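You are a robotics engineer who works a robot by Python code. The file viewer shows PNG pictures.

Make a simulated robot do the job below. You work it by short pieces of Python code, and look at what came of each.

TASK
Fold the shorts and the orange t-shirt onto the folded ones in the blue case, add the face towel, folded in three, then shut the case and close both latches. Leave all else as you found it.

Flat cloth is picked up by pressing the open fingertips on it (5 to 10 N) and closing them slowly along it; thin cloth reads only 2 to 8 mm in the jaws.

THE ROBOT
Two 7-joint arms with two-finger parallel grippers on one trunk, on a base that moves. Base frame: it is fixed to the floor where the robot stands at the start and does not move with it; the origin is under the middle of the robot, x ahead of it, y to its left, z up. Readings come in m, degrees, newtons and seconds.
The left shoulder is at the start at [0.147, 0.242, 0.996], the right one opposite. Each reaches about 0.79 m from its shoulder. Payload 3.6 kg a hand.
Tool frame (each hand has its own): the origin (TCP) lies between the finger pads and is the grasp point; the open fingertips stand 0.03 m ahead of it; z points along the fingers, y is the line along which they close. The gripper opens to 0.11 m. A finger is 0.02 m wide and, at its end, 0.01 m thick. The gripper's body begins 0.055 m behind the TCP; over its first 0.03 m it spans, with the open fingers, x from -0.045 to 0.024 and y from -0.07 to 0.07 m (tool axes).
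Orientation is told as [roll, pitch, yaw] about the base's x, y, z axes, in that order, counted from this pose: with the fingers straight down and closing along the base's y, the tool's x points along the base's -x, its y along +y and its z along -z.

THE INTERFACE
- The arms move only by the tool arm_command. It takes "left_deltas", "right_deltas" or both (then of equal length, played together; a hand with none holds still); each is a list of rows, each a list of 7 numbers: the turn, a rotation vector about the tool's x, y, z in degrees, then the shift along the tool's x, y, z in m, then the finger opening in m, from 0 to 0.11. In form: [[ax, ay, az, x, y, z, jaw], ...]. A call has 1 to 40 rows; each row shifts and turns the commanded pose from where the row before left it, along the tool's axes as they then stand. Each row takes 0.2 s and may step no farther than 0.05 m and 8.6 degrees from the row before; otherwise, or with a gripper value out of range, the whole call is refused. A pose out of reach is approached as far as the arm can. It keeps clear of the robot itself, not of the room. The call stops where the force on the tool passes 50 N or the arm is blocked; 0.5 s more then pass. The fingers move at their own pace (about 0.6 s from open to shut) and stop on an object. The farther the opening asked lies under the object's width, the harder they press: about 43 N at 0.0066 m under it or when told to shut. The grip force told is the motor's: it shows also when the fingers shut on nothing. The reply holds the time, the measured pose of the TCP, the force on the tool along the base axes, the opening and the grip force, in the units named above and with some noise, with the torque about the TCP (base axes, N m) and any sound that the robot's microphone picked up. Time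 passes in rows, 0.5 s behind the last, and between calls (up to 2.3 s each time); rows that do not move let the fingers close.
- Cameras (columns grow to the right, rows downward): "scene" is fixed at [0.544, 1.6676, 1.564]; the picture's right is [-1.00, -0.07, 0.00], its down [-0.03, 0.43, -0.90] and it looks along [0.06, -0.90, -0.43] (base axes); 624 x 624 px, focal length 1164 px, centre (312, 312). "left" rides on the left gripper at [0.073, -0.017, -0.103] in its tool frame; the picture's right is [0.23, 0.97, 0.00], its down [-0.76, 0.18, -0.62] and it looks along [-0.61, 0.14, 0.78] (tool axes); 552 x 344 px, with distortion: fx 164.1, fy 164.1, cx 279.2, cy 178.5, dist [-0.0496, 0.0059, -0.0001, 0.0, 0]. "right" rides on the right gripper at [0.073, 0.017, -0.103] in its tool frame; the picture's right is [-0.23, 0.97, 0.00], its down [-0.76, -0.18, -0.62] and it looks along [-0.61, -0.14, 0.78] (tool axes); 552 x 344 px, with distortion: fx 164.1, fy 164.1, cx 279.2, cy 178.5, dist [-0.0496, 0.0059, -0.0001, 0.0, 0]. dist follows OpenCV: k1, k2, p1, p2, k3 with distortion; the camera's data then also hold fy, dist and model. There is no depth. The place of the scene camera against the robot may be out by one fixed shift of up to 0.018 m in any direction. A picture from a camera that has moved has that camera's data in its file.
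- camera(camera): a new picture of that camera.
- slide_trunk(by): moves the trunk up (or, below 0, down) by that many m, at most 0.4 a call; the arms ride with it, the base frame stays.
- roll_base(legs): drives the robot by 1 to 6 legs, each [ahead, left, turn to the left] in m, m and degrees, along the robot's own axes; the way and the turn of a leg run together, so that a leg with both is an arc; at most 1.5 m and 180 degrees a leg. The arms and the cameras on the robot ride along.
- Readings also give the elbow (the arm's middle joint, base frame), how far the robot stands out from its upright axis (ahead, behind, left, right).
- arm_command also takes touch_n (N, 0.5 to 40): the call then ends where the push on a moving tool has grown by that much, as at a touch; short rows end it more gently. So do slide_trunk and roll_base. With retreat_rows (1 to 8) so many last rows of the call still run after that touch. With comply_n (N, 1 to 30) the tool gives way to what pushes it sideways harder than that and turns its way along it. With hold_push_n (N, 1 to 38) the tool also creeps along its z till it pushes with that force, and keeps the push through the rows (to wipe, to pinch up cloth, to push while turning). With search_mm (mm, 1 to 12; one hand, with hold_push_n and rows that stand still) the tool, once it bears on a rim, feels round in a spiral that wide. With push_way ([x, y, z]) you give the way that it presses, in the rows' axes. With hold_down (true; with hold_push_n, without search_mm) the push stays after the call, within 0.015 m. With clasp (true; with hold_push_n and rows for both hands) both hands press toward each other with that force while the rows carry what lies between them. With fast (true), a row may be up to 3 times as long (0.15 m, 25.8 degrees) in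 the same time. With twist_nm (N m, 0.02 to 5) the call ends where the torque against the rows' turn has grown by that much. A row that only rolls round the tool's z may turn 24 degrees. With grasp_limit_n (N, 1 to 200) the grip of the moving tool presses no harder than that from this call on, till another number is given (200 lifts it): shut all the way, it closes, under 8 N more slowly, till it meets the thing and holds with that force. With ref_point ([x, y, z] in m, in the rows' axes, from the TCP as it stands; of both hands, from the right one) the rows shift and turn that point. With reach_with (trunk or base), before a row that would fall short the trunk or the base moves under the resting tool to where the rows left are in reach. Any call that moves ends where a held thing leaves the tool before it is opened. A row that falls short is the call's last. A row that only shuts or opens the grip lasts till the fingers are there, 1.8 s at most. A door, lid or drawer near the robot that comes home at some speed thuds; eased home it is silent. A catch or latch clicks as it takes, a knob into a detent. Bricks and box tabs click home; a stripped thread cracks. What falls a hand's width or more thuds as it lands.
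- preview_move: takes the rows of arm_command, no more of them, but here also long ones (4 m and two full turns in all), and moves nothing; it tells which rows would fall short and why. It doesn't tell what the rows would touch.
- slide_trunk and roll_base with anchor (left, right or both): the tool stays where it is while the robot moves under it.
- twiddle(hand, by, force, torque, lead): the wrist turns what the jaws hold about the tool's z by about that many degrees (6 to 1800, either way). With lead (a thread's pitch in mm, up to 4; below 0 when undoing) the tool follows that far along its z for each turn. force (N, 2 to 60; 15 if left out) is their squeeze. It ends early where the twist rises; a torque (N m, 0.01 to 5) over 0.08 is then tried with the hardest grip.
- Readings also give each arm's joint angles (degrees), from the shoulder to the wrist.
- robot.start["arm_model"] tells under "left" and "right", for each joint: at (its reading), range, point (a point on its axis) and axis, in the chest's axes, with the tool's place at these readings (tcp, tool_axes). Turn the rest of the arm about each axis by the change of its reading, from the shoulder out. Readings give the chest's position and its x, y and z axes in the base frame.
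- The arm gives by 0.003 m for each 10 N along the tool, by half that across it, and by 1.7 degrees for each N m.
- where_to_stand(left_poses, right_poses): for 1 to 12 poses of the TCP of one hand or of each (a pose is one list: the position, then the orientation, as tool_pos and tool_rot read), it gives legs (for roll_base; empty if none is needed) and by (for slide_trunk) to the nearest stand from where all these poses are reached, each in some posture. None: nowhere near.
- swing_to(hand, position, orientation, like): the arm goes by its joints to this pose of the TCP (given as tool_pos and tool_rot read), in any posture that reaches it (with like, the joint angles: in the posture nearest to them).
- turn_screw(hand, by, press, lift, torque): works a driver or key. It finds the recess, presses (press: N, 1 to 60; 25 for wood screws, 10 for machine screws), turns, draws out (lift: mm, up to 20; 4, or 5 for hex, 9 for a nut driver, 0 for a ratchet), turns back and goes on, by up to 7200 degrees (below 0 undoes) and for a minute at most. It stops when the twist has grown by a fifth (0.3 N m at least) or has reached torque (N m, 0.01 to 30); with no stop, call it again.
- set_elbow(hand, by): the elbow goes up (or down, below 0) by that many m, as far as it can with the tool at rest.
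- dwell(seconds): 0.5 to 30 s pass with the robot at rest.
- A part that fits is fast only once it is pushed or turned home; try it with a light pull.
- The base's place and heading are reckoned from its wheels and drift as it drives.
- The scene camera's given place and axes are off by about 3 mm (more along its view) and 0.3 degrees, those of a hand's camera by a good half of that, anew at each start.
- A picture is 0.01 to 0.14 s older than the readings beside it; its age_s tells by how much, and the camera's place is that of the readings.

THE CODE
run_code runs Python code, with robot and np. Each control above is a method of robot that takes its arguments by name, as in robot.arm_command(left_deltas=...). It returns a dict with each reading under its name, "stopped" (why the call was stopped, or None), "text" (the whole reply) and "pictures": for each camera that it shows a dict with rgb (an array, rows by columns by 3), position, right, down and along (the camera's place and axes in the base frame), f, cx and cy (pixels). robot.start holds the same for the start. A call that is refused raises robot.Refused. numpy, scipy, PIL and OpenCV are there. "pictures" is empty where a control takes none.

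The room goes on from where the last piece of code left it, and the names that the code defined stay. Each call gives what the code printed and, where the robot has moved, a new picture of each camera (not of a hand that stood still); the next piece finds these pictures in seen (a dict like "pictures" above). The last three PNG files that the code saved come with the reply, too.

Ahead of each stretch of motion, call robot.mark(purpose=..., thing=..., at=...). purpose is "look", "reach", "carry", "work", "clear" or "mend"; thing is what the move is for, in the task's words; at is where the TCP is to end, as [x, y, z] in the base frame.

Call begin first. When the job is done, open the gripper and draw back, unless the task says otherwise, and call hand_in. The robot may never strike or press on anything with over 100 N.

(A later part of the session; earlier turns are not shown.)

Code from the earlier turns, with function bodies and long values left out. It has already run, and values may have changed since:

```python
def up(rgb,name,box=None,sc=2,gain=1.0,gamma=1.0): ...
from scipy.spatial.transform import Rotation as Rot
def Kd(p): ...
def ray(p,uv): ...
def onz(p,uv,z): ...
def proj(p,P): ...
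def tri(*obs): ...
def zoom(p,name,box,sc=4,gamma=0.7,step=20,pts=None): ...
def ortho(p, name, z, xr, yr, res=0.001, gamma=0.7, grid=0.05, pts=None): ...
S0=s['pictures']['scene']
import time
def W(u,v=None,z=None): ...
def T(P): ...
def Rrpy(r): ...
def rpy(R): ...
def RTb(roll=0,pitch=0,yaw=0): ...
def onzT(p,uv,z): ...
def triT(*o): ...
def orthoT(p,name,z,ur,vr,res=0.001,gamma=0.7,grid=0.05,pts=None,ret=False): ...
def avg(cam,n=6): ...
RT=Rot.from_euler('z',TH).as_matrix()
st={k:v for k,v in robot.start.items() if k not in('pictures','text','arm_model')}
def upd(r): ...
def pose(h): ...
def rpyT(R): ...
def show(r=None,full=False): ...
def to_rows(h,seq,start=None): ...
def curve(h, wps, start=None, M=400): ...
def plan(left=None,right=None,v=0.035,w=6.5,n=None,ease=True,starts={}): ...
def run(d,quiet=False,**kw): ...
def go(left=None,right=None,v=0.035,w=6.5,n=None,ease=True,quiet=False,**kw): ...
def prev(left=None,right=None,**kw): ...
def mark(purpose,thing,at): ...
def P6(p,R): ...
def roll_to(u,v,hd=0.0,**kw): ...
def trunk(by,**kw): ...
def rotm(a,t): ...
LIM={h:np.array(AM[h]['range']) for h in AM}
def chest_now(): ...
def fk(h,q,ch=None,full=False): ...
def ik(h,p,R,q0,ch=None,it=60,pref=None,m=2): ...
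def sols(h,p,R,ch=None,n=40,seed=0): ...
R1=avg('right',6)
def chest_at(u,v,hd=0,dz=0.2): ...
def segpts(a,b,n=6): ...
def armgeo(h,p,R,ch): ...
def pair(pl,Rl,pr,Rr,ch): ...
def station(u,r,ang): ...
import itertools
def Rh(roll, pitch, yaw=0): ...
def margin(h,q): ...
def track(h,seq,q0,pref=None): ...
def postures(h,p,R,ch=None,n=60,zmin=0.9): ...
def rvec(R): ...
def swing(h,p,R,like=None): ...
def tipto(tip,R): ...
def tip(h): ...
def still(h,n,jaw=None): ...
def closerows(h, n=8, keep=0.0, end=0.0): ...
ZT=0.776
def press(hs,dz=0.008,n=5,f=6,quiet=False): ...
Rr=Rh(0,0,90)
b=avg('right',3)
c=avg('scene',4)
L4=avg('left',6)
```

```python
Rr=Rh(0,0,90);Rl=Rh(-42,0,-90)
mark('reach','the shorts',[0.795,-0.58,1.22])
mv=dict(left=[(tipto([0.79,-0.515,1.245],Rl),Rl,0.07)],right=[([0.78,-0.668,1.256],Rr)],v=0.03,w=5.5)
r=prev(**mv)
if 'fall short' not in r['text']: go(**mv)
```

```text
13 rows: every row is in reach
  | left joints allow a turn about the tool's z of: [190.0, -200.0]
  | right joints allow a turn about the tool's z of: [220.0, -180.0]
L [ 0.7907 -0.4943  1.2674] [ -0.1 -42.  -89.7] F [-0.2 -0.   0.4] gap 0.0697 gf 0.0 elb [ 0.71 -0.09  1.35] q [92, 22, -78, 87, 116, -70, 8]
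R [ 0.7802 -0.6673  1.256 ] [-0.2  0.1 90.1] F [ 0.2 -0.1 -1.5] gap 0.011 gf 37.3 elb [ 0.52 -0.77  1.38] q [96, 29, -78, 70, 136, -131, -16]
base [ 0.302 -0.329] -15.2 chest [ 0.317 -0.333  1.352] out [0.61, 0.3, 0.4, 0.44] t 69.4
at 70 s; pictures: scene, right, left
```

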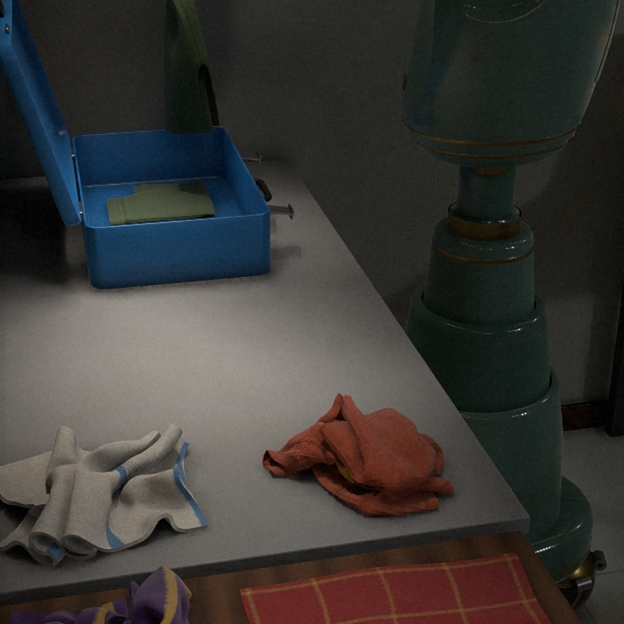

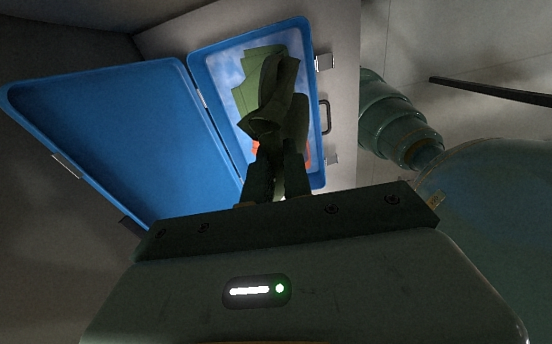

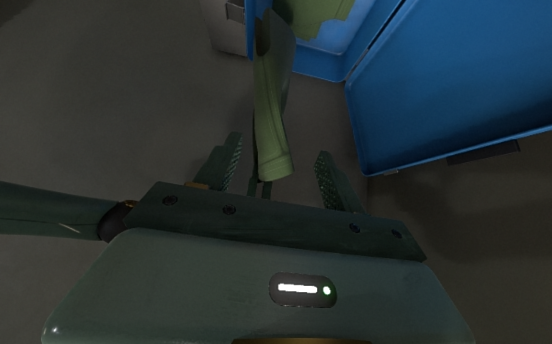

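```python
from scipy.optimize import least_squares
cal=[((0.8773,0.0449+0.065,0.9554),(186.5,292)),((0.6001,0.1217+0.065,0.9555),(413.5,291.5)),
     ((0.8802,0.0195+0.013,0.7841),(181,383)),((0.584,0.1055+0.012,0.778),(402.5,389)),
     ((0.8767,-0.1793+0.012,0.798),(165,312)),((0.5873,-0.2693+0.012,0.792),(333,273.5)),
     ((0.561,0.139,0.782),(424,396)),((0.894,-0.227,0.781),(151,306)),((0.563,-0.316,0.779),(344,266)),((0.526,0.416,0.776),(528,518))]
SRAW={k:np.array(S0[k],float) for k in('position','right','down','along')}
def scal(p,x):
    q=dict(p); Rr_=Rot.from_rotvec(x[3:6]).as_matrix()
    q['position']=SRAW['position']+x[:3]
    for k in('right','down','along'): q[k]=Rr_@SRAW[k]
    return q
def f(x):
    q=scal(S0,x); return np.r_[(proj(q,W([c_[0] for c_ in cal]))-np.array([c_[1] for c_ in cal])).ravel()/2,x[:3]/0.012,x[3:]/0.005]
o=least_squares(f,np.zeros(6)); XS=o.x; print(XS.round(4),T(XS[:3]).round(4),(f(XS)[:-6]*2).round(1).reshape(-1,2).tolist())
def SC(p): return scal(p,XS)
cprev=SC(c)
a=avg('left',3); zoom(a,'a.png',(200,0,370,230),4.5,gamma=0.45)
sh=W(np.array([0.7802,-0.6673,1.256])-[0.8198,-0.1677,1.2557]); cp_=dict(cprev); cp_['position']=cprev['position']+sh
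print(triT((cp_,(166,24)),(a,(292,171))),triT((cp_,(228,152)),(a,(263,55))),triT((cp_,(186,42)),(a,(276,157))))
```

```text
[ 0.0177 -0.0032  0.0019  0.0007 -0.0005 -0.0007] [ 0.0161 -0.0081  0.0019] [[-4.0, -0.6], [-0.7, 4.5], [-1.3, -1.2], [1.8, 3.0], [0.9, -1.1], [3.7, 0.6], [1.4, -0.7], [0.3, -0.4], [-1.7, 0.1], [-0.2, -4.0]]
(array([ 0.8208, -0.585 ,  1.2454]), [0.0016, 0.0016]) (array([ 0.7476, -0.589 ,  1.0681]), [0.0025, 0.0025]) (array([ 0.7962, -0.5954,  1.2228]), [0.0028, 0.0028])
at 70 s; pictures: a.png
```

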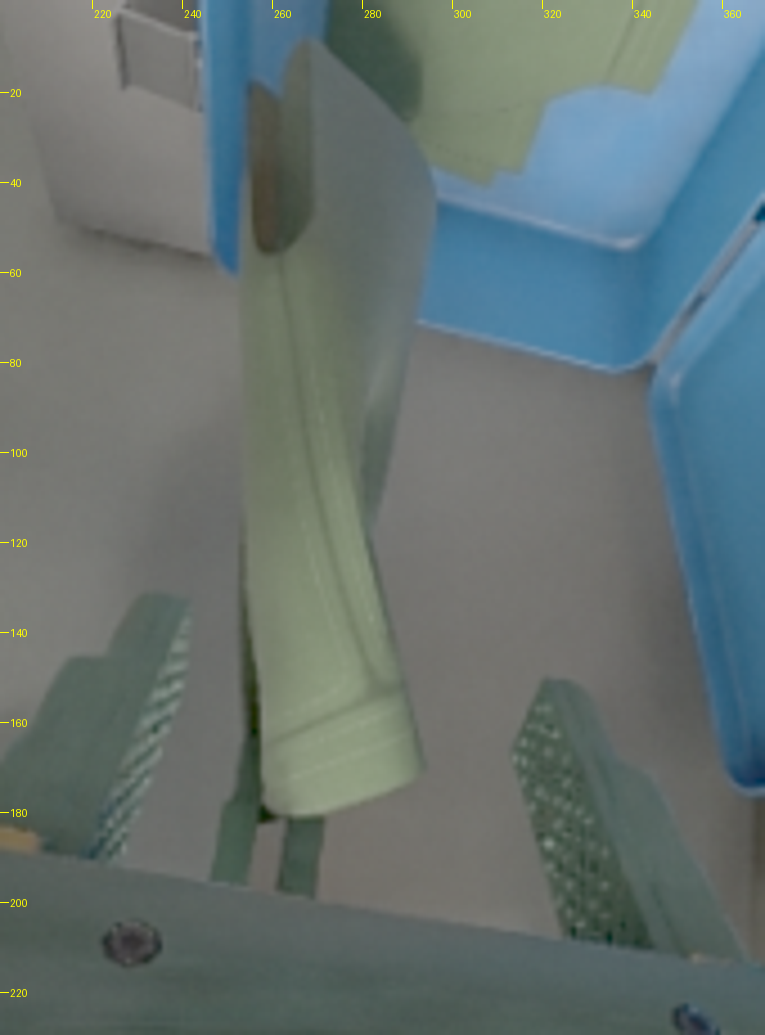

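```python
def simpath(h,seq,q0):
    # min-norm tracking, like the arm's own; seq of (p,R,ch)
    q=np.array(q0,float);out=[]
    for p,R,ch in seq:
        q,e,el=ik(h,p,R,q,ch,it=25); out.append((q.copy(),e,el))
    return out
def evalstand(bu,bv,hd,dz,p1,p2,verbose=False,ro=0):
    ch=chest_at(bu,bv,hd,dz);tot=[]
    for h,v,yaw,rr in(('left',-0.612,-90,-ro),('right',-0.765,90,0)):
        seq=[]
        for u,z,p in((0.745,0.815,p2),(0.80,0.89,(p1+p2)/2),(0.915,0.98,p1),(0.85,1.10,p1)):
            R=Rh(rr,p,yaw); seq.append((tipto([u,v,z],R),R,ch))
        best=None
        for q3 in (-20,-45,-70,-100,-135):
            q0=[60-q3*0.4,15,q3,70,90,-110,100 if h=='left' else 0]
            q,e,el=ik(h,*seq[0][:2],q0,ch,it=40,pref=q0)
            if e>1e-3: continue
            o=simpath(h,seq,q)
            if max(x[1] for x in o)>1e-3: continue
            mg=min(margin(h,x[0]) for x in o); wall=min(x[2][1] for x in o)+0.905-0.065; low=min(x[2][2] for x in o)-0.886-0.065
            sc=min(mg/200,wall,low)
            if best is None or sc>best[0]: best=(sc,o,mg,wall,low)
        if best is None: return -1
        tot.append(best[0])
        if verbose:
            print(h,np.round(best[2:],3))
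            for q,e,el in best[1]: print('   ',q.round().astype(int).tolist(),el.round(2))
    return min(tot)
res=[]
t0=time.time()
for bu,bv,hd,dz in itertools.product((0.33,0.37),(-0.44,-0.50),(-10,-20),(0.2,0.27)):
    res.append((round(evalstand(bu,bv,hd,dz,-20,0,ro=10),3),bu,bv,hd,dz))
for r in sorted(res,reverse=True): print(r)
print(time.time()-t0)
evalstand(*sorted(res,reverse=True)[0][1:],-20,0,True,ro=10)
```

```text
(np.float64(0.012), 0.33, -0.44, -20, 0.27)
(np.float64(-0.014), 0.33, -0.44, -20, 0.2)
(np.float64(-0.015), 0.37, -0.44, -20, 0.27)
(np.float64(-0.021), 0.33, -0.44, -10, 0.27)
(np.float64(-0.021), 0.33, -0.5, -20, 0.27)
(np.float64(-0.048), 0.37, -0.5, -20, 0.27)
(np.float64(-0.049), 0.37, -0.44, -10, 0.27)
(np.float64(-0.049), 0.37, -0.44, -20, 0.2)
(np.float64(-0.051), 0.33, -0.44, -10, 0.2)
(np.float64(-0.051), 0.33, -0.5, -20, 0.2)
(np.float64(-0.052), 0.33, -0.5, -10, 0.27)
(np.float64(-0.08), 0.37, -0.44, -10, 0.2)
(np.float64(-0.082), 0.37, -0.5, -10, 0.27)
(np.float64(-0.084), 0.37, -0.5, -20, 0.2)
(np.float64(-0.086), 0.33, -0.5, -10, 0.2)
(np.float64(-0.115), 0.37, -0.5, -10, 0.2)
1.1245362758636475
left [31.959  0.536  0.177]
    [66, 9, -97, 73, 88, -74, 20] [ 0.72 -0.3   1.13]
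    [76, 12, -97, 80, 86, -80, 28] [ 0.74 -0.29  1.17]
    [84, 11, -92, 67, 89, -83, 17] [ 0.75 -0.3   1.22]
    [97, 14, -90, 86, 104, -99, 35] [ 0.76 -0.29  1.3 ]
right [2.7947e+01 1.2000e-02 1.0200e-01]
    [44, 17, -47, 70, 75, -111, -40] [ 0.46 -0.82  1.05]
    [49, 16, -45, 75, 74, -111, -38] [ 0.48 -0.83  1.08]
    [66, 5, -43, 50, 67, -98, -52] [ 0.55 -0.79  1.15]
    [67, 13, -36, 79, 91, -135, -23] [ 0.54 -0.83  1.16]
at 70 s; pictures: none, as the robot has not moved
```

```python
def ikq3(h,p,R,q3,ch=None,q0=None,br=-1,it=50):
    starts=[q0] if q0 is not None else [[60-q3*0.35,15,q3,70,a,110*br,b] for a in((70,120) if br<0 else (-120,-60,160)) for b in(90,-60)]
    best=None
    for s_ in starts:
        q=np.array(s_,float);q[2]=q3;Rg=RT.T@R;lo,hi=LIM[h][:,0]+2,LIM[h][:,1]-2
        for k in range(it):
            pp,Rt,pts,axs=fk(h,q,ch,True); e=np.r_[np.array(p)-pp,0.2*rvec(Rg@Rt.T)]
            if np.linalg.norm(e)<3e-4: break
            J=np.r_[np.cross(axs,pp-pts).T,0.2*axs.T];J[:,2]=0
            dq=np.degrees(J.T@np.linalg.solve(J@J.T+1e-4*np.eye(6),e)); dq*=min(1,20/abs(dq).max()); q=np.clip(q+dq,lo,hi)
        en=np.linalg.norm(e)
        if en<1e-3 and np.sign(q[5])==br: return q,en,pts[3]
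        if best is None or en<best[1]: best=(q,max(en,2e-3),pts[3])
    return best
def evalstand(bu,bv,hd,dz,p1,p2,verbose=False,ro=0):
    ch=chest_at(bu,bv,hd,dz);tot=[]
    for h,v,yaw,rr in(('left',-0.612,-90,-ro),('right',-0.765,90,0)):
        seq=[]
        for u,z,p in((0.745,0.815,p2),(0.80,0.89,(p1+p2)/2),(0.915,0.98,p1),(0.85,1.10,p1)):
            R=Rh(rr,p,yaw); seq.append((tipto([u,v,z],R),R,ch))
        best=None
        for q3 in ((-90,-60) if h=='left' else (15,0,-15,-30,-135)):
            q,e,el=ikq3(h,*seq[0][:2],q3,ch)
            if e>1e-3: continue
            o=simpath(h,seq,q)
            if max(x[1] for x in o)>1e-3: continue
            mg=min(margin(h,x[0]) for x in o); wall=min(x[2][1] for x in o)+0.905-0.065; low=min(x[2][2] for x in o)-0.886-0.065
            sc=min(mg/200,wall,low)
            if best is None or sc>best[0]: best=(sc,o,mg,wall,low)
        if best is None: return -1
        tot.append(best[0])
        if verbose:
            print(h,np.round(best[2:],3))
            for q,e,el in best[1]: print('   ',q.round().astype(int).tolist(),el.round(2))
    return min(tot)
res=[]
for bu,bv,hd,dz in itertools.product((0.29,0.33,0.37),(-0.38,-0.44,-0.50),(-5,-15,-25),(0.2,0.27,0.33)):
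    res.append((round(float(evalstand(bu,bv,hd,dz,-20,0,ro=10)),3),bu,bv,hd,dz))
for r in sorted(res,reverse=True)[:14]: print(r)
evalstand(*sorted(res,reverse=True)[0][1:],-20,0,True,ro=10)
```

```text
(0.103, 0.37, -0.38, -25, 0.33)
(0.087, 0.37, -0.44, -25, 0.33)
(0.086, 0.33, -0.44, -15, 0.33)
(0.084, 0.33, -0.38, -25, 0.27)
(0.08, 0.29, -0.44, -15, 0.27)
(0.075, 0.33, -0.44, -25, 0.27)
(0.072, 0.37, -0.38, -25, 0.27)
(0.047, 0.33, -0.5, -15, 0.33)
(0.046, 0.37, -0.44, -15, 0.33)
(0.046, 0.37, -0.5, -25, 0.33)
(0.046, 0.29, -0.5, -15, 0.27)
(0.041, 0.33, -0.38, -15, 0.27)
(0.038, 0.33, -0.44, -15, 0.27)
(0.038, 0.33, -0.5, -5, 0.33)
left [20.576  0.528  0.196]
    [53, -2, -90, 52, 79, -70, 14] [ 0.7  -0.31  1.15]
    [62, 3, -91, 64, 77, -78, 26] [ 0.73 -0.3   1.19]
    [72, 3, -87, 56, 78, -81, 18] [ 0.76 -0.3   1.24]
    [82, 8, -85, 80, 93, -103, 41] [ 0.78 -0.29  1.29]
right [20.883  0.111  0.152]
    [38, 7, -30, 49, 53, -98, -68] [ 0.47 -0.72  1.1 ]
    [40, 7, -27, 59, 55, -101, -64] [ 0.48 -0.72  1.11]
    [63, -2, -28, 30, 51, -83, -76] [ 0.56 -0.71  1.21]
    [53, 4, -18, 74, 69, -131, -47] [ 0.52 -0.73  1.17]
at 70 s; pictures: none, as the robot has not moved
```

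```python
mark('mend','the shorts',[0.60,-0.09,1.13])
roll_to(0.27,0.12,0)
trunk(-0.125)
Rr=Rh(0,0,90);Rl=Rh(-20,0,-90)
mv=dict(left=[([0.70,0.19,1.10],Rl,0.045)],right=[([0.595,-0.09,1.125],Rr)],v=0.025,w=5.5)
r=prev(**mv)
if 'fall short' not in r['text']: go(**mv)
```

```text
L [0.7818 0.0912 1.2673] [ -0.1 -42.  -74.4] F [-0.3 -0.2  0.6] gap 0.0697 gf 0.1 elb [0.6  0.46 1.35] q [92, 22, -78, 87, 116, -70, 8]
R [ 0.8179 -0.0783  1.2562] [-2.000e-01  1.000e-01  1.053e+02] F [-0.4  0.4 -1.3] gap 0.011 gf 37.2 elb [ 0.59 -0.24  1.38] q [96, 29, -78, 70, 136, -131, -15]
base [0.268 0.119] 0.3 chest [0.282 0.121 1.352] out [0.61, 0.32, 0.4, 0.44] t 73.8
L [0.7818 0.0906 1.1442] [ -0.2 -41.9 -74.4] F [-0.3 -0.4  0.5] gap 0.0697 gf 0.1 elb [0.62 0.46 1.2 ] q [90, 23, -70, 94, 111, -78, 17]
R [ 0.8175 -0.0784  1.1325] [ -0.2   0.  105.3] F [-0.3  0.4 -1.3] gap 0.011 gf 37.0 elb [ 0.6  -0.27  1.27] q [105, 33, -85, 79, 139, -125, -14]
base [0.268 0.119] 0.3 chest [0.308 0.121 1.226] out [0.61, 0.32, 0.41, 0.45] t 76.2
travel [-0.341, 0.423]
11 rows: every row is in reach
  | left joints allow a turn about the tool's z of: [220.0, -210.0]
  | right joints allow a turn about the tool's z of: [180.0, -220.0]
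L [0.6999 0.1902 1.0985] [ -0.  -20.3 -90. ] F [ 0.2 -0.1 -0.2] gap 0.0453 gf 0.1 elb [0.6  0.52 1.22] q [95, 36, -79, 110, 127, -97, 14]
R [ 0.595  -0.0904  1.1231] [-0.2  0.  90.1] F [ 0.2  0.2 -0.9] gap 0.0108 gf 36.5 elb [ 0.51 -0.37  1.29] q [117, 57, -92, 136, 146, -113, 26]
base [0.268 0.119] 0.3 chest [0.309 0.121 1.226] out [0.49, 0.32, 0.46, 0.55] t 79.4
at 80 s; pictures: scene, right, left
```

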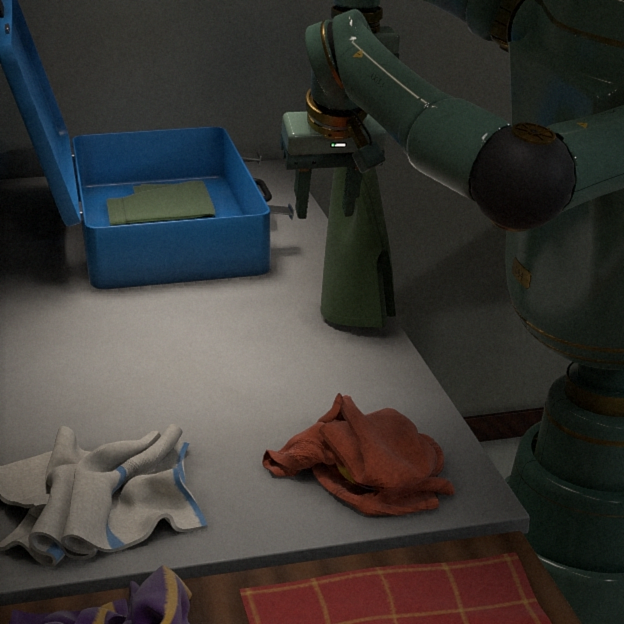

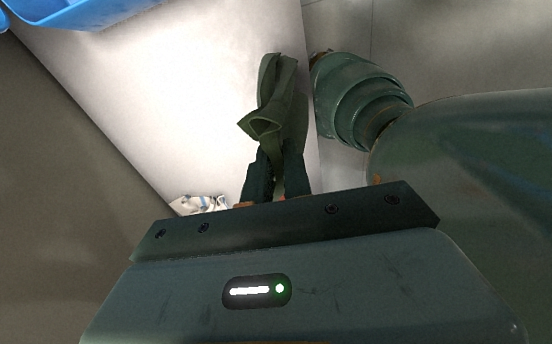

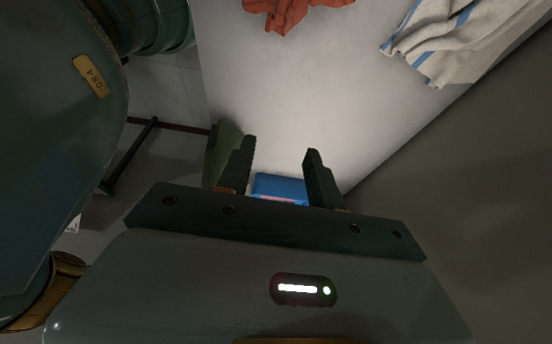

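```python
Rr=Rh(0,0,90);Re=Rh(0,-8,90)
mark('mend','the shorts',[0.89,-0.09,0.84])
mv=dict(right=[(tipto([0.61,-0.09,1.06],Rr),Rr),(tipto([0.70,-0.09,0.975],Rr),Rr),(tipto([0.81,-0.09,0.875],Rr),Rr),(tipto([0.89,-0.09,0.815],Re),Re)],v=0.022)
r=prev(**mv)
if 'fall short' not in r['text']: go(**mv)
```

```text
21 rows: every row is in reach
  | right joints allow a turn about the tool's z of: [210.0, -130.0]
L [0.7003 0.1901 1.0981] [ -0.  -20.3 -90. ] F [ 0.2 -0.3  0.2] gap 0.0453 gf 0.0 elb [0.6  0.52 1.22] q [95, 36, -79, 110, 127, -97, 14]
R [ 0.885  -0.0904  0.844 ] [-7.8  0.1 89.8] F [-0.4  0.2  0. ] gap 0.0108 gf 35.5 elb [ 0.61 -0.21  1.12] q [75, 22, -86, 52, 95, -80, -34]
base [0.268 0.119] 0.3 chest [0.309 0.121 1.226] out [0.67, 0.32, 0.46, 0.4] t 84.8
at 85 s; pictures: scene, right
```

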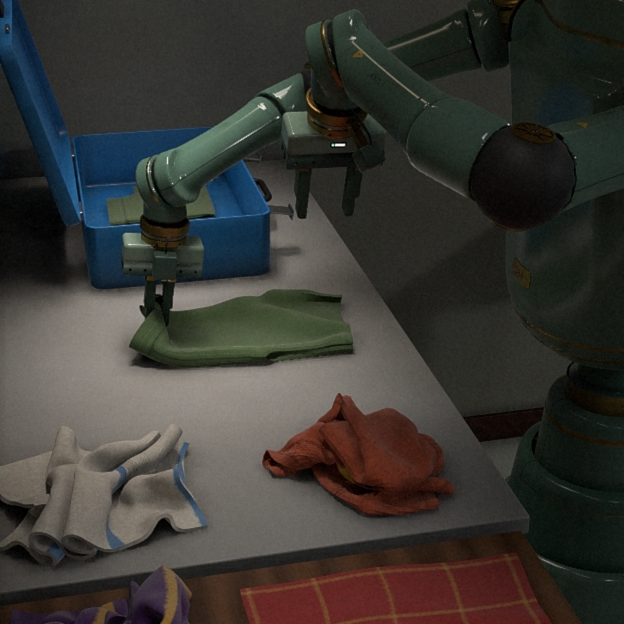

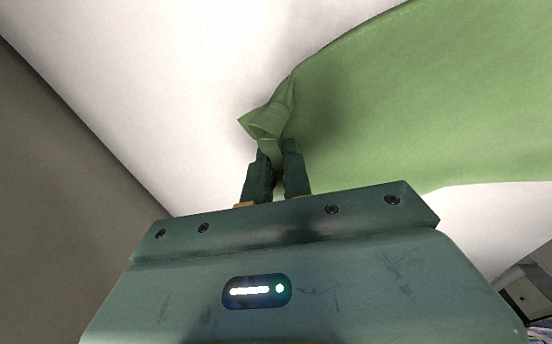

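```python
c=SC(avg('scene',4));zoom(c,'c.png',(110,260,380,380),5,gamma=0.55)
b=avg('right',3);orthoT(b,'o.png',ZT+0.012,(0.5,1.0),(-0.35,0.15),res=0.0006,gamma=0.9)
a=avg('left',3);orthoT(a,'ol.png',ZT+0.012,(0.5,1.0),(-0.35,0.15),res=0.0006,gamma=0.6)
```

```text
at 85 s; pictures: c.png, o.png, ol.png
```

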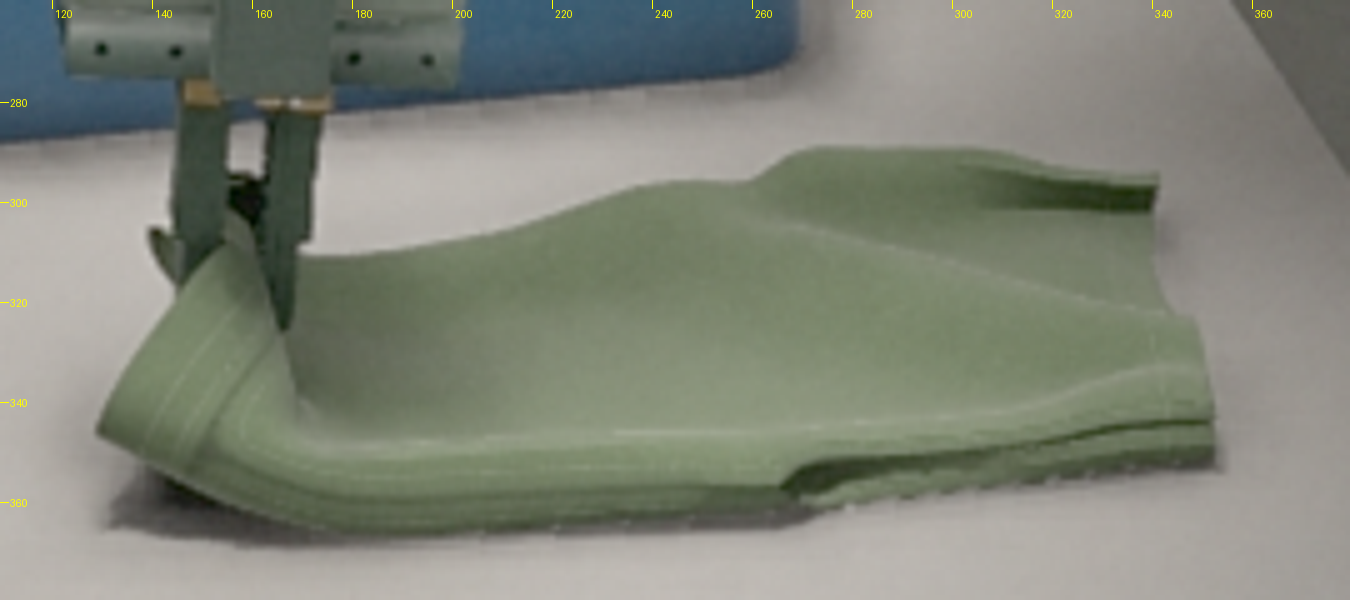

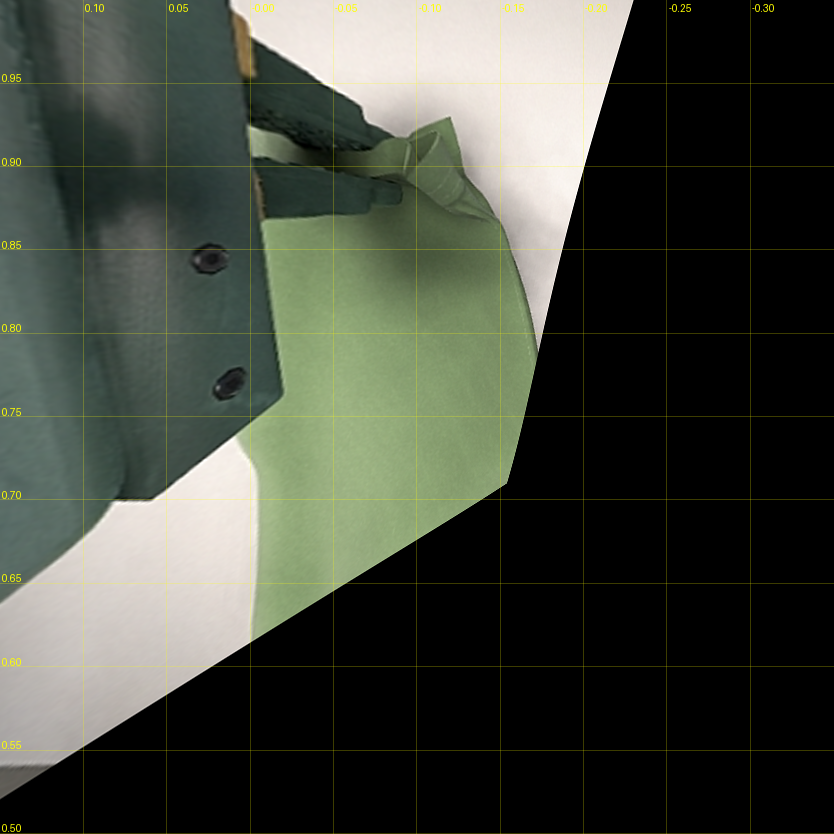

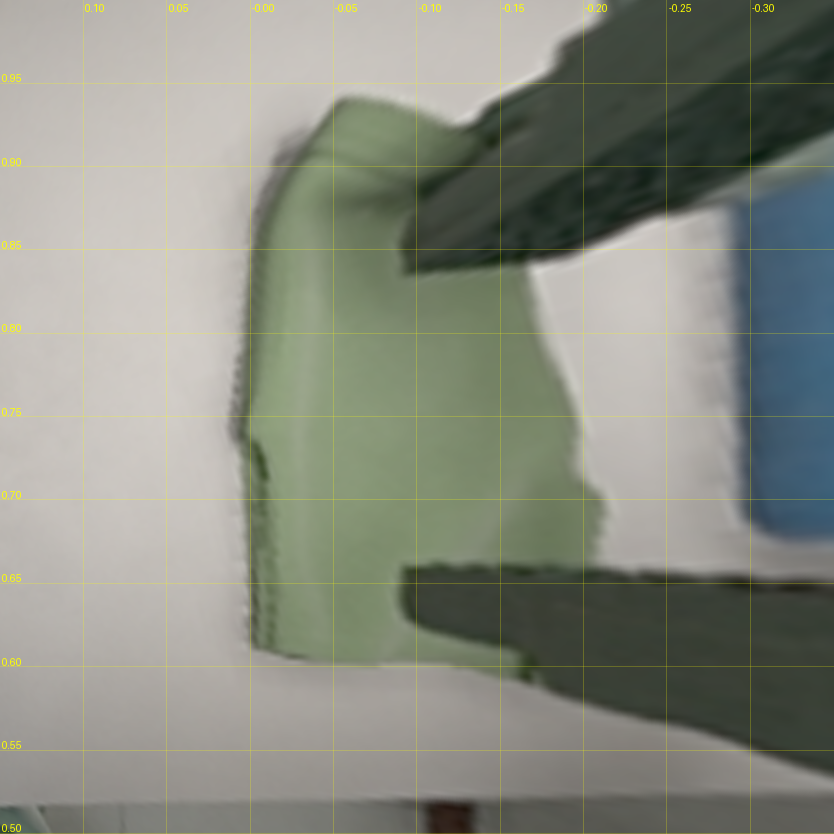

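```python
Re=Rh(0,-6,90)
mark('clear','the shorts',[0.90,-0.09,0.93])
go(right=[(tipto([0.895,-0.09,ZT+0.02],Re),Re,0.0),(tipto([0.912,-0.09,ZT+0.022],Re),Re,0.05),(tipto([0.925,-0.09,ZT+0.04],Rh(0,-12,90)),Rh(0,-12,90),0.05),(tipto([0.89,-0.08,ZT+0.12],Re),Re,0.045)],v=0.016)
c=SC(avg('scene',4));zoom(c,'c.png',(110,260,380,380),5,gamma=0.55)
```

```text
| right joints allow a turn about the tool's z of: [200.0, -140.0]
L [0.7003 0.1902 1.0981] [  0.  -19.8 -90. ] F [ 0.3 -0.2  0.4] gap 0.0453 gf 0.0 elb [0.6  0.52 1.23] q [95, 35, -79, 110, 127, -97, 14]
R [ 0.8872 -0.0807  0.9262] [-6.  -0.2 90. ] F [ 0.1 -0.  -0.1] gap 0.0444 gf 0.0 elb [ 0.62 -0.22  1.16] q [83, 25, -86, 59, 104, -93, -26]
base [0.268 0.119] 0.3 chest [0.309 0.121 1.227] out [0.67, 0.32, 0.46, 0.41] t 87.6
at 88 s; pictures: scene, right, c.png
```

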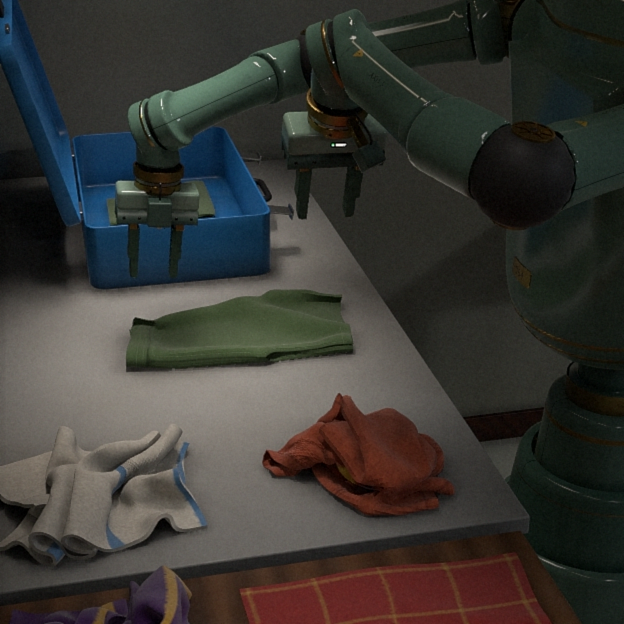

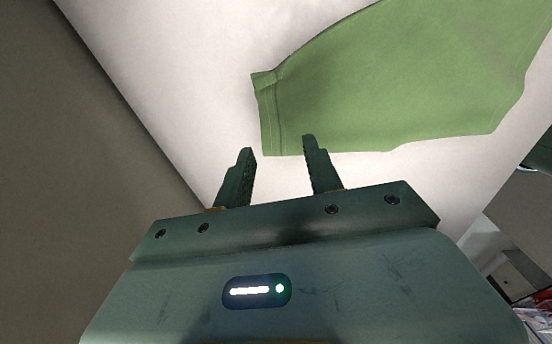

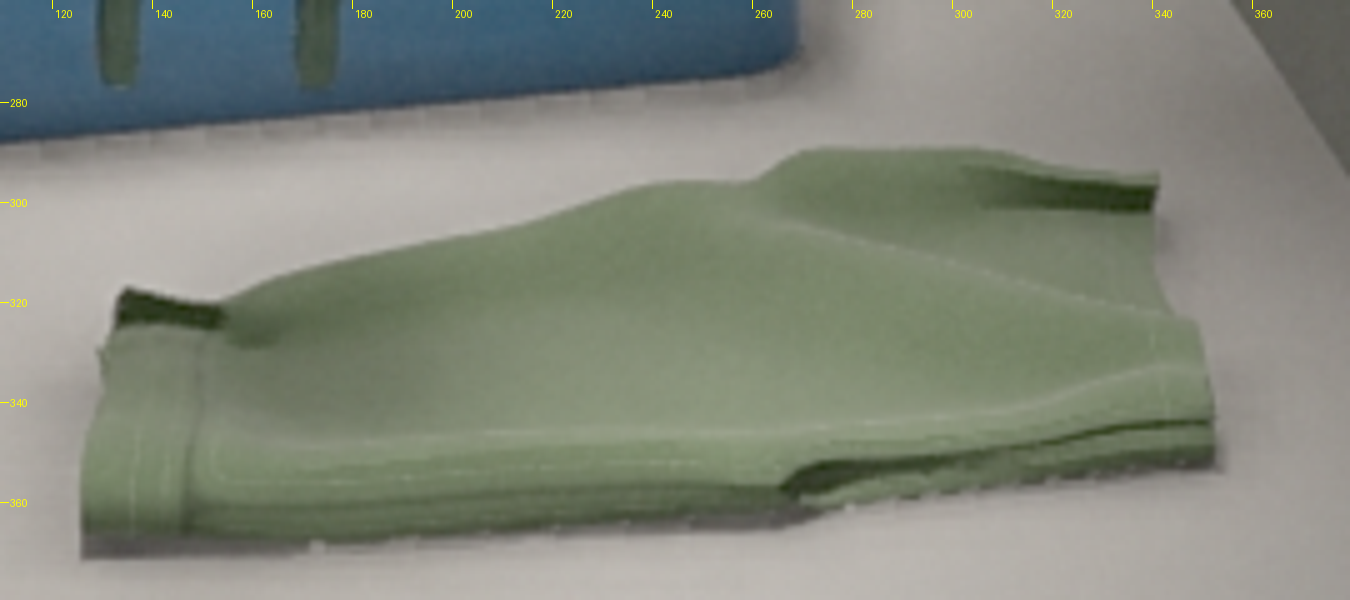

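```python
b=avg('right',3);orthoT(b,'o.png',ZT+0.014,(0.5,1.0),(-0.35,0.15),res=0.0006,gamma=0.9)
mark('reach','the shorts',[0.742,-0.165,0.85])
trunk(0.07)
roll_to(0.35,0.17,-22)
Rl=Rh(-12,0,-90);Rr=Rh(0,0,90)
print(ikq3('right',tipto([0.742,-0.16,ZT+0.07],Rr),Rr,-25),ik('left',tipto([0.742,-0.025,ZT+0.07],Rl),Rl,st['left_joint angles']))
print(ikq3('right',*pose('right'),-25))
```

```text
L [0.7008 0.19   1.1672] [ -0.2 -19.8 -90. ] F [-0.2 -0.3  0.2] gap 0.0453 gf 0.2 elb [0.58 0.52 1.31] q [94, 34, -82, 106, 128, -95, 10]
R [ 0.8874 -0.0805  0.9944] [-6.  -0.1 90. ] F [0.1 0.2 0.4] gap 0.0444 gf 0.0 elb [ 0.6  -0.19  1.19] q [71, 18, -61, 51, 90, -104, -30]
base [0.268 0.119] 0.3 chest [0.292 0.121 1.298] out [0.67, 0.32, 0.46, 0.39] t 89.0
travel [-0.411, 0.353]
L [0.7782 0.0823 1.168 ] [-1.00e-01 -1.98e+01 -1.11e+02] F [-0.1 -0.4  0.3] gap 0.0453 gf 0.1 elb [0.79 0.43 1.3 ] q [95, 34, -82, 106, 128, -95, 10]
R [ 0.8554 -0.2376  0.9955] [-6.2 -0.1 69. ] F [0.2 0.2 0.3] gap 0.0444 gf 0.2 elb [ 0.55 -0.24  1.19] q [71, 18, -61, 51, 90, -104, -30]
base [0.346 0.171] -20.5 chest [0.372 0.165 1.298] out [0.67, 0.31, 0.46, 0.39] t 90.9
(array([  32.5738437 ,    8.26197785,  -25.        ,   77.9363913 ,
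         63.52933677, -126.26936988,  -43.4729287 ]), np.float64(3.196011462080713e-05), array([ 0.45379061, -0.16015965,  1.03733307])) (array([ 66.38024144,   7.51924016, -96.66457348,  76.50290415,
        84.52729276, -73.7815463 ,  25.85240476]), np.float64(0.000274057962964197), array([0.73863502, 0.29677216, 1.14953764]))
(array([  60.41072167,    6.71647997,  -25.        ,   50.63043192,
         63.77184098, -119.04920986,  -34.85432396]), np.float64(2.8840023974026006e-06), array([ 0.55196151, -0.18853099,  1.14752516]))
at 91 s; pictures: scene, right, left, o.png
```

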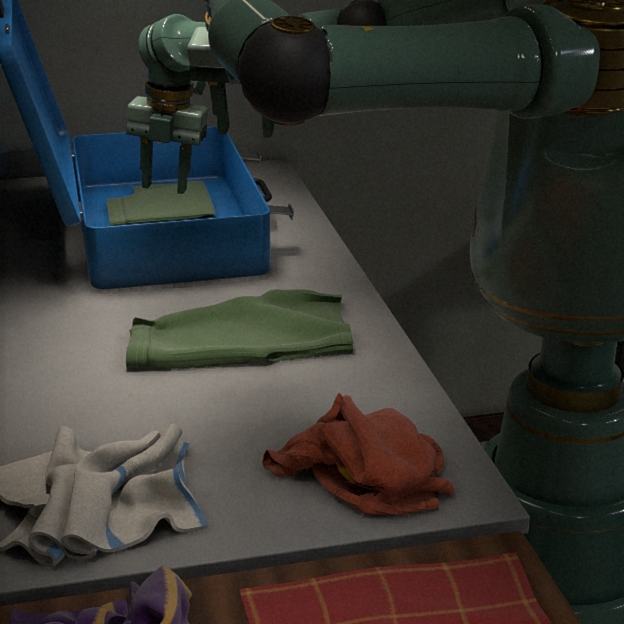

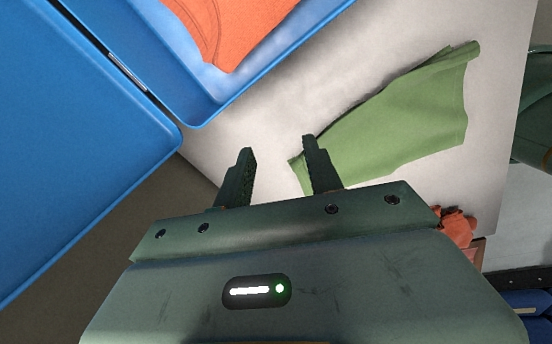

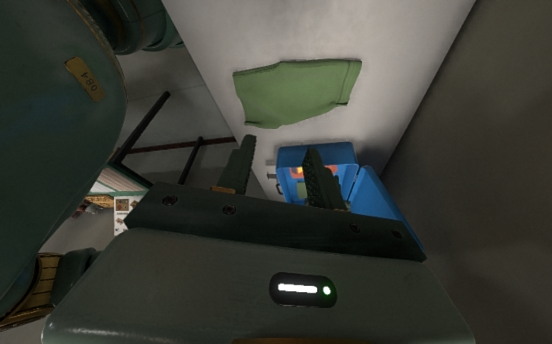

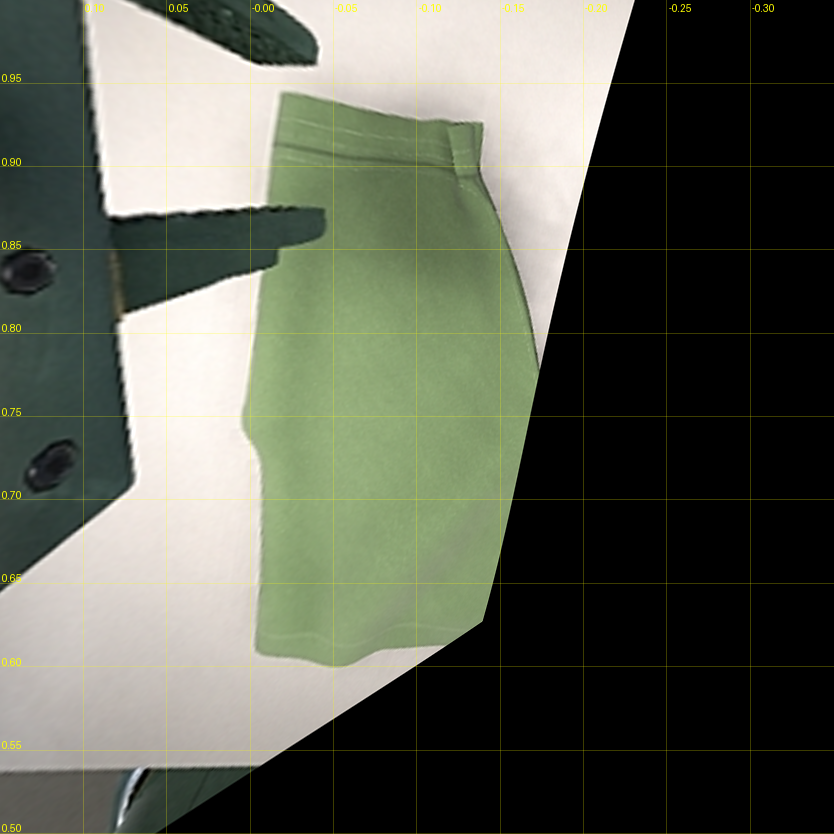

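```python
b=avg('right',4);orthoT(b,'o.png',ZT+0.014,(0.5,1.0),(-0.35,0.15),res=0.0006,gamma=0.9)
a=avg('left',4);orthoT(a,'ol.png',ZT+0.014,(0.5,1.0),(-0.35,0.15),res=0.0006,gamma=0.6)
```

```text
at 91 s; pictures: o.png, ol.png
```

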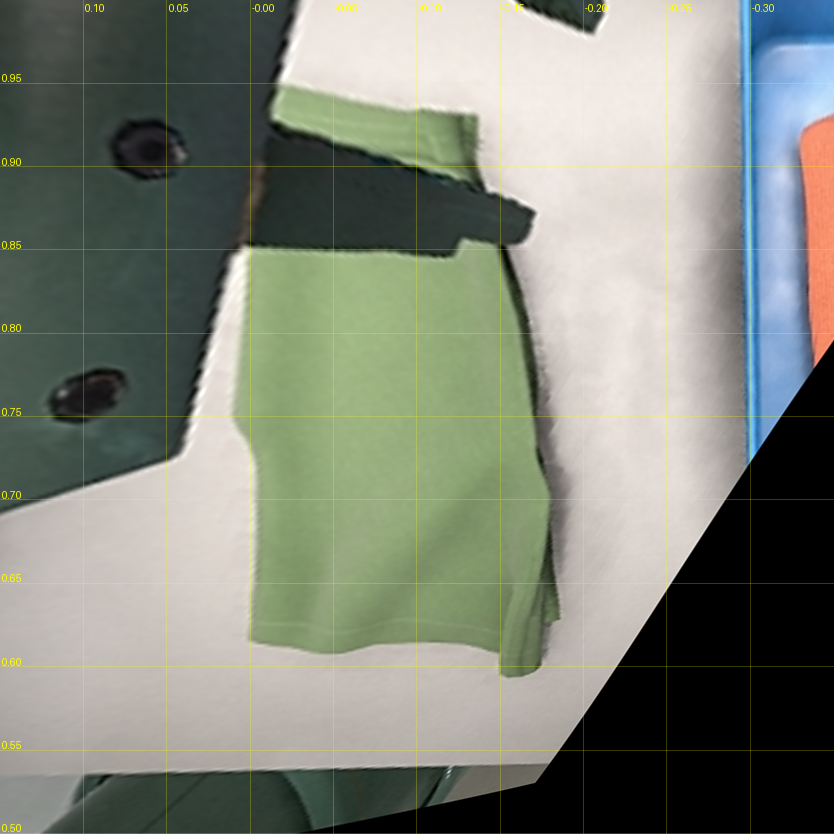

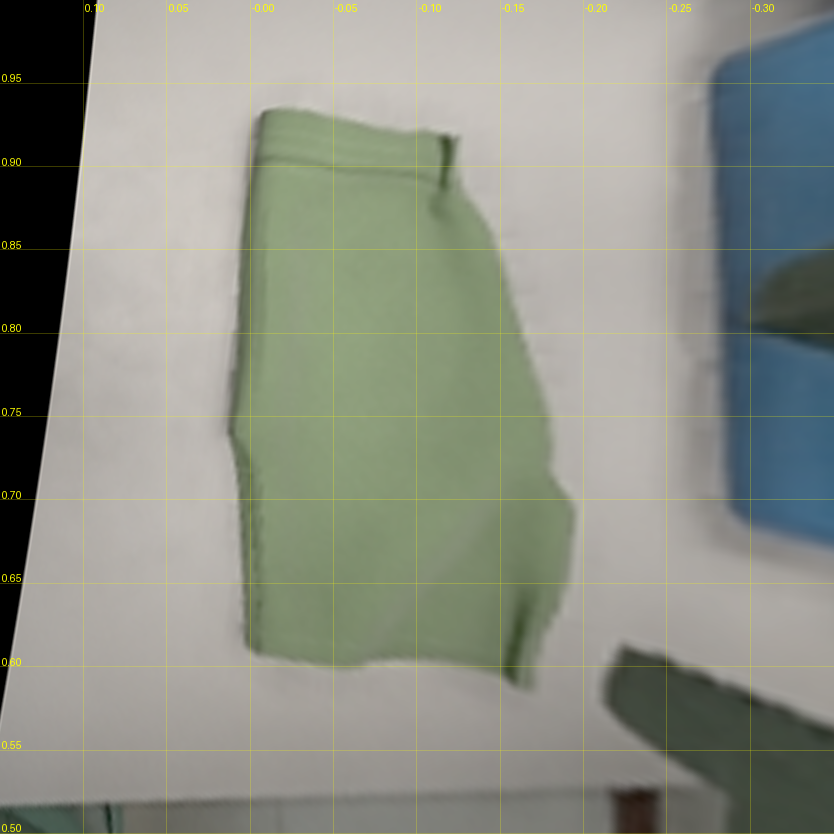

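```python
r=upd(robot.set_elbow(hand='right',by=-0.045));show(r)
Rl=Rh(-12,0,-90);Rr=Rh(8,0,90)
mv=dict(left=[(tipto([0.745,-0.005,ZT+0.14],Rl),Rl,0.05),(tipto([0.743,-0.016,ZT+0.035],Rl),Rl,0.05)],right=[(tipto([0.76,-0.165,ZT+0.10],Rr),Rr,0.05),(tipto([0.742,-0.151,ZT+0.03],Rr),Rr,0.05)],v=0.035)
r=prev(**mv)
if 'fall short' not in r['text']: go(**mv)
```

```text
L [0.7781 0.0825 1.168 ] [-1.00e-01 -1.98e+01 -1.11e+02] F [ 0.  -0.3  0.2] gap 0.0453 gf 0.0 elb [0.79 0.43 1.3 ] q [95, 34, -82, 106, 128, -95, 10]
R [ 0.8549 -0.2375  0.9956] [-6.2 -0.3 68.9] F [-0.1  0.1  0.2] gap 0.0444 gf 0.0 elb [ 0.55 -0.19  1.15] q [61, 8, -27, 51, 66, -119, -34]
base [0.346 0.171] -20.5 chest [0.372 0.165 1.298] out [0.67, 0.31, 0.46, 0.34] t 92.1
12 rows: every row is in reach
  | left joints allow a turn about the tool's z of: [190.0, -150.0]
  | right joints allow a turn about the tool's z of: [190.0, -120.0]
L [ 0.7432 -0.0098  0.8406] [ -0.1 -12.1 -90.1] F [-0.7 -0.3  0. ] gap 0.0513 gf 0.0 elb [0.73 0.3  1.13] q [63, 7, -98, 72, 82, -69, 22]
R [ 0.7418 -0.1558  0.8351] [ 0.1 -7.7 90. ] F [-0.3  0.2 -0.1] gap 0.0504 gf 0.0 elb [ 0.45 -0.18  1.04] q [34, 12, -30, 69, 68, -111, -52]
base [0.346 0.171] -20.5 chest [0.372 0.165 1.298] out [0.55, 0.31, 0.32, 0.36] t 94.9
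at 95 s; pictures: scene, right, left
```

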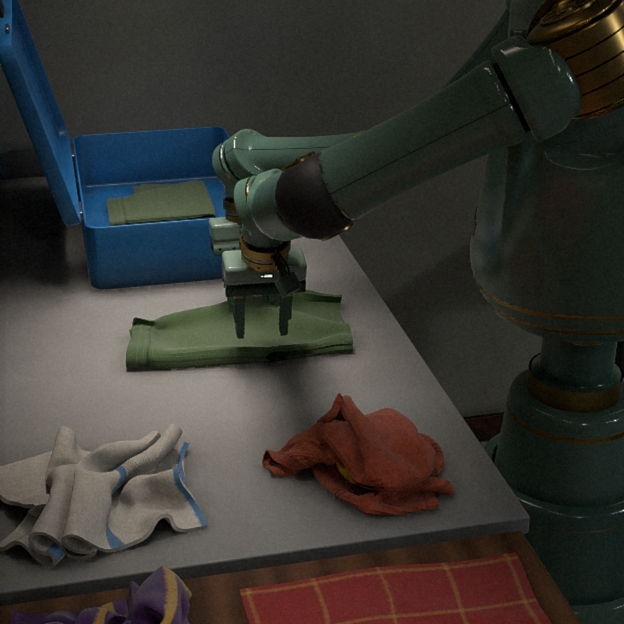

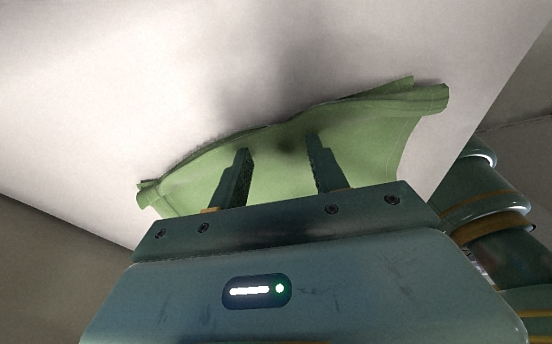

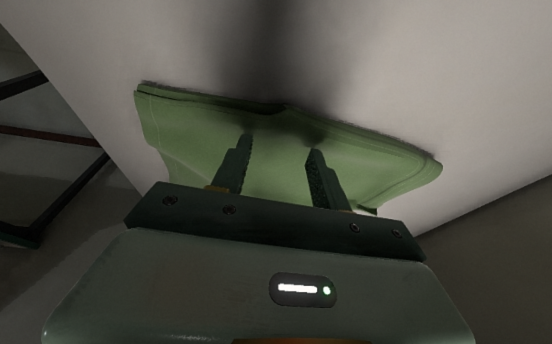

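```python
def pressto(f=7,n=5,quiet=False,**tips):
    d=plan(**{h:[(tipto(t,pose(h)[1]),None,None)] for h,t in tips.items()},v=0.01,ease=False)
    d={k:x+still(k[:-7],n) for k,x in d.items()}
    r=run(d,quiet,hold_push_n=f); print('tips',[tip(h).round(4) for h in tips]); return r
mark('work','the shorts',[0.743,-0.012,0.812])
pressto(left=[0.743,-0.013,ZT+0.018],right=[0.742,-0.155,ZT+0.018],quiet=True)
r=run({'left_deltas':closerows('left',9)+still('left',1,0.0),'right_deltas':closerows('right',9)+still('right',1,0.0)},hold_push_n=7)
a=avg('left',3);b=avg('right',3)
zoom(a,'a.png',(170,60,400,200),5,gamma=0.5);zoom(b,'b.png',(170,60,400,200),5,gamma=0.6)
```

```text
tips [array([ 0.7425, -0.0158,  0.7815]), array([ 0.7421, -0.154 ,  0.7863])]
  | left joints allow a turn about the tool's z of: [190.0, -160.0]
  | right joints allow a turn about the tool's z of: [210.0, -120.0]
L [ 0.7425 -0.0107  0.8104] [  0.  -12.1 -90.2] F [-0.3 -1.   5.1] gap 0.0097 gf 42.9 elb [0.72 0.29 1.12] q [60, 5, -98, 66, 79, -65, 17]
R [ 0.7421 -0.1582  0.8182] [-0.1 -8.  89.9] F [-1.5  0.8  8.5] gap 0.0062 gf 21.4 elb [ 0.45 -0.18  1.04] q [35, 11, -31, 65, 66, -106, -56]
base [0.346 0.171] -20.5 chest [0.371 0.165 1.298] out [0.55, 0.31, 0.31, 0.36] t 106.1
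at 106 s; pictures: scene, right, left, a.png, b.png
```

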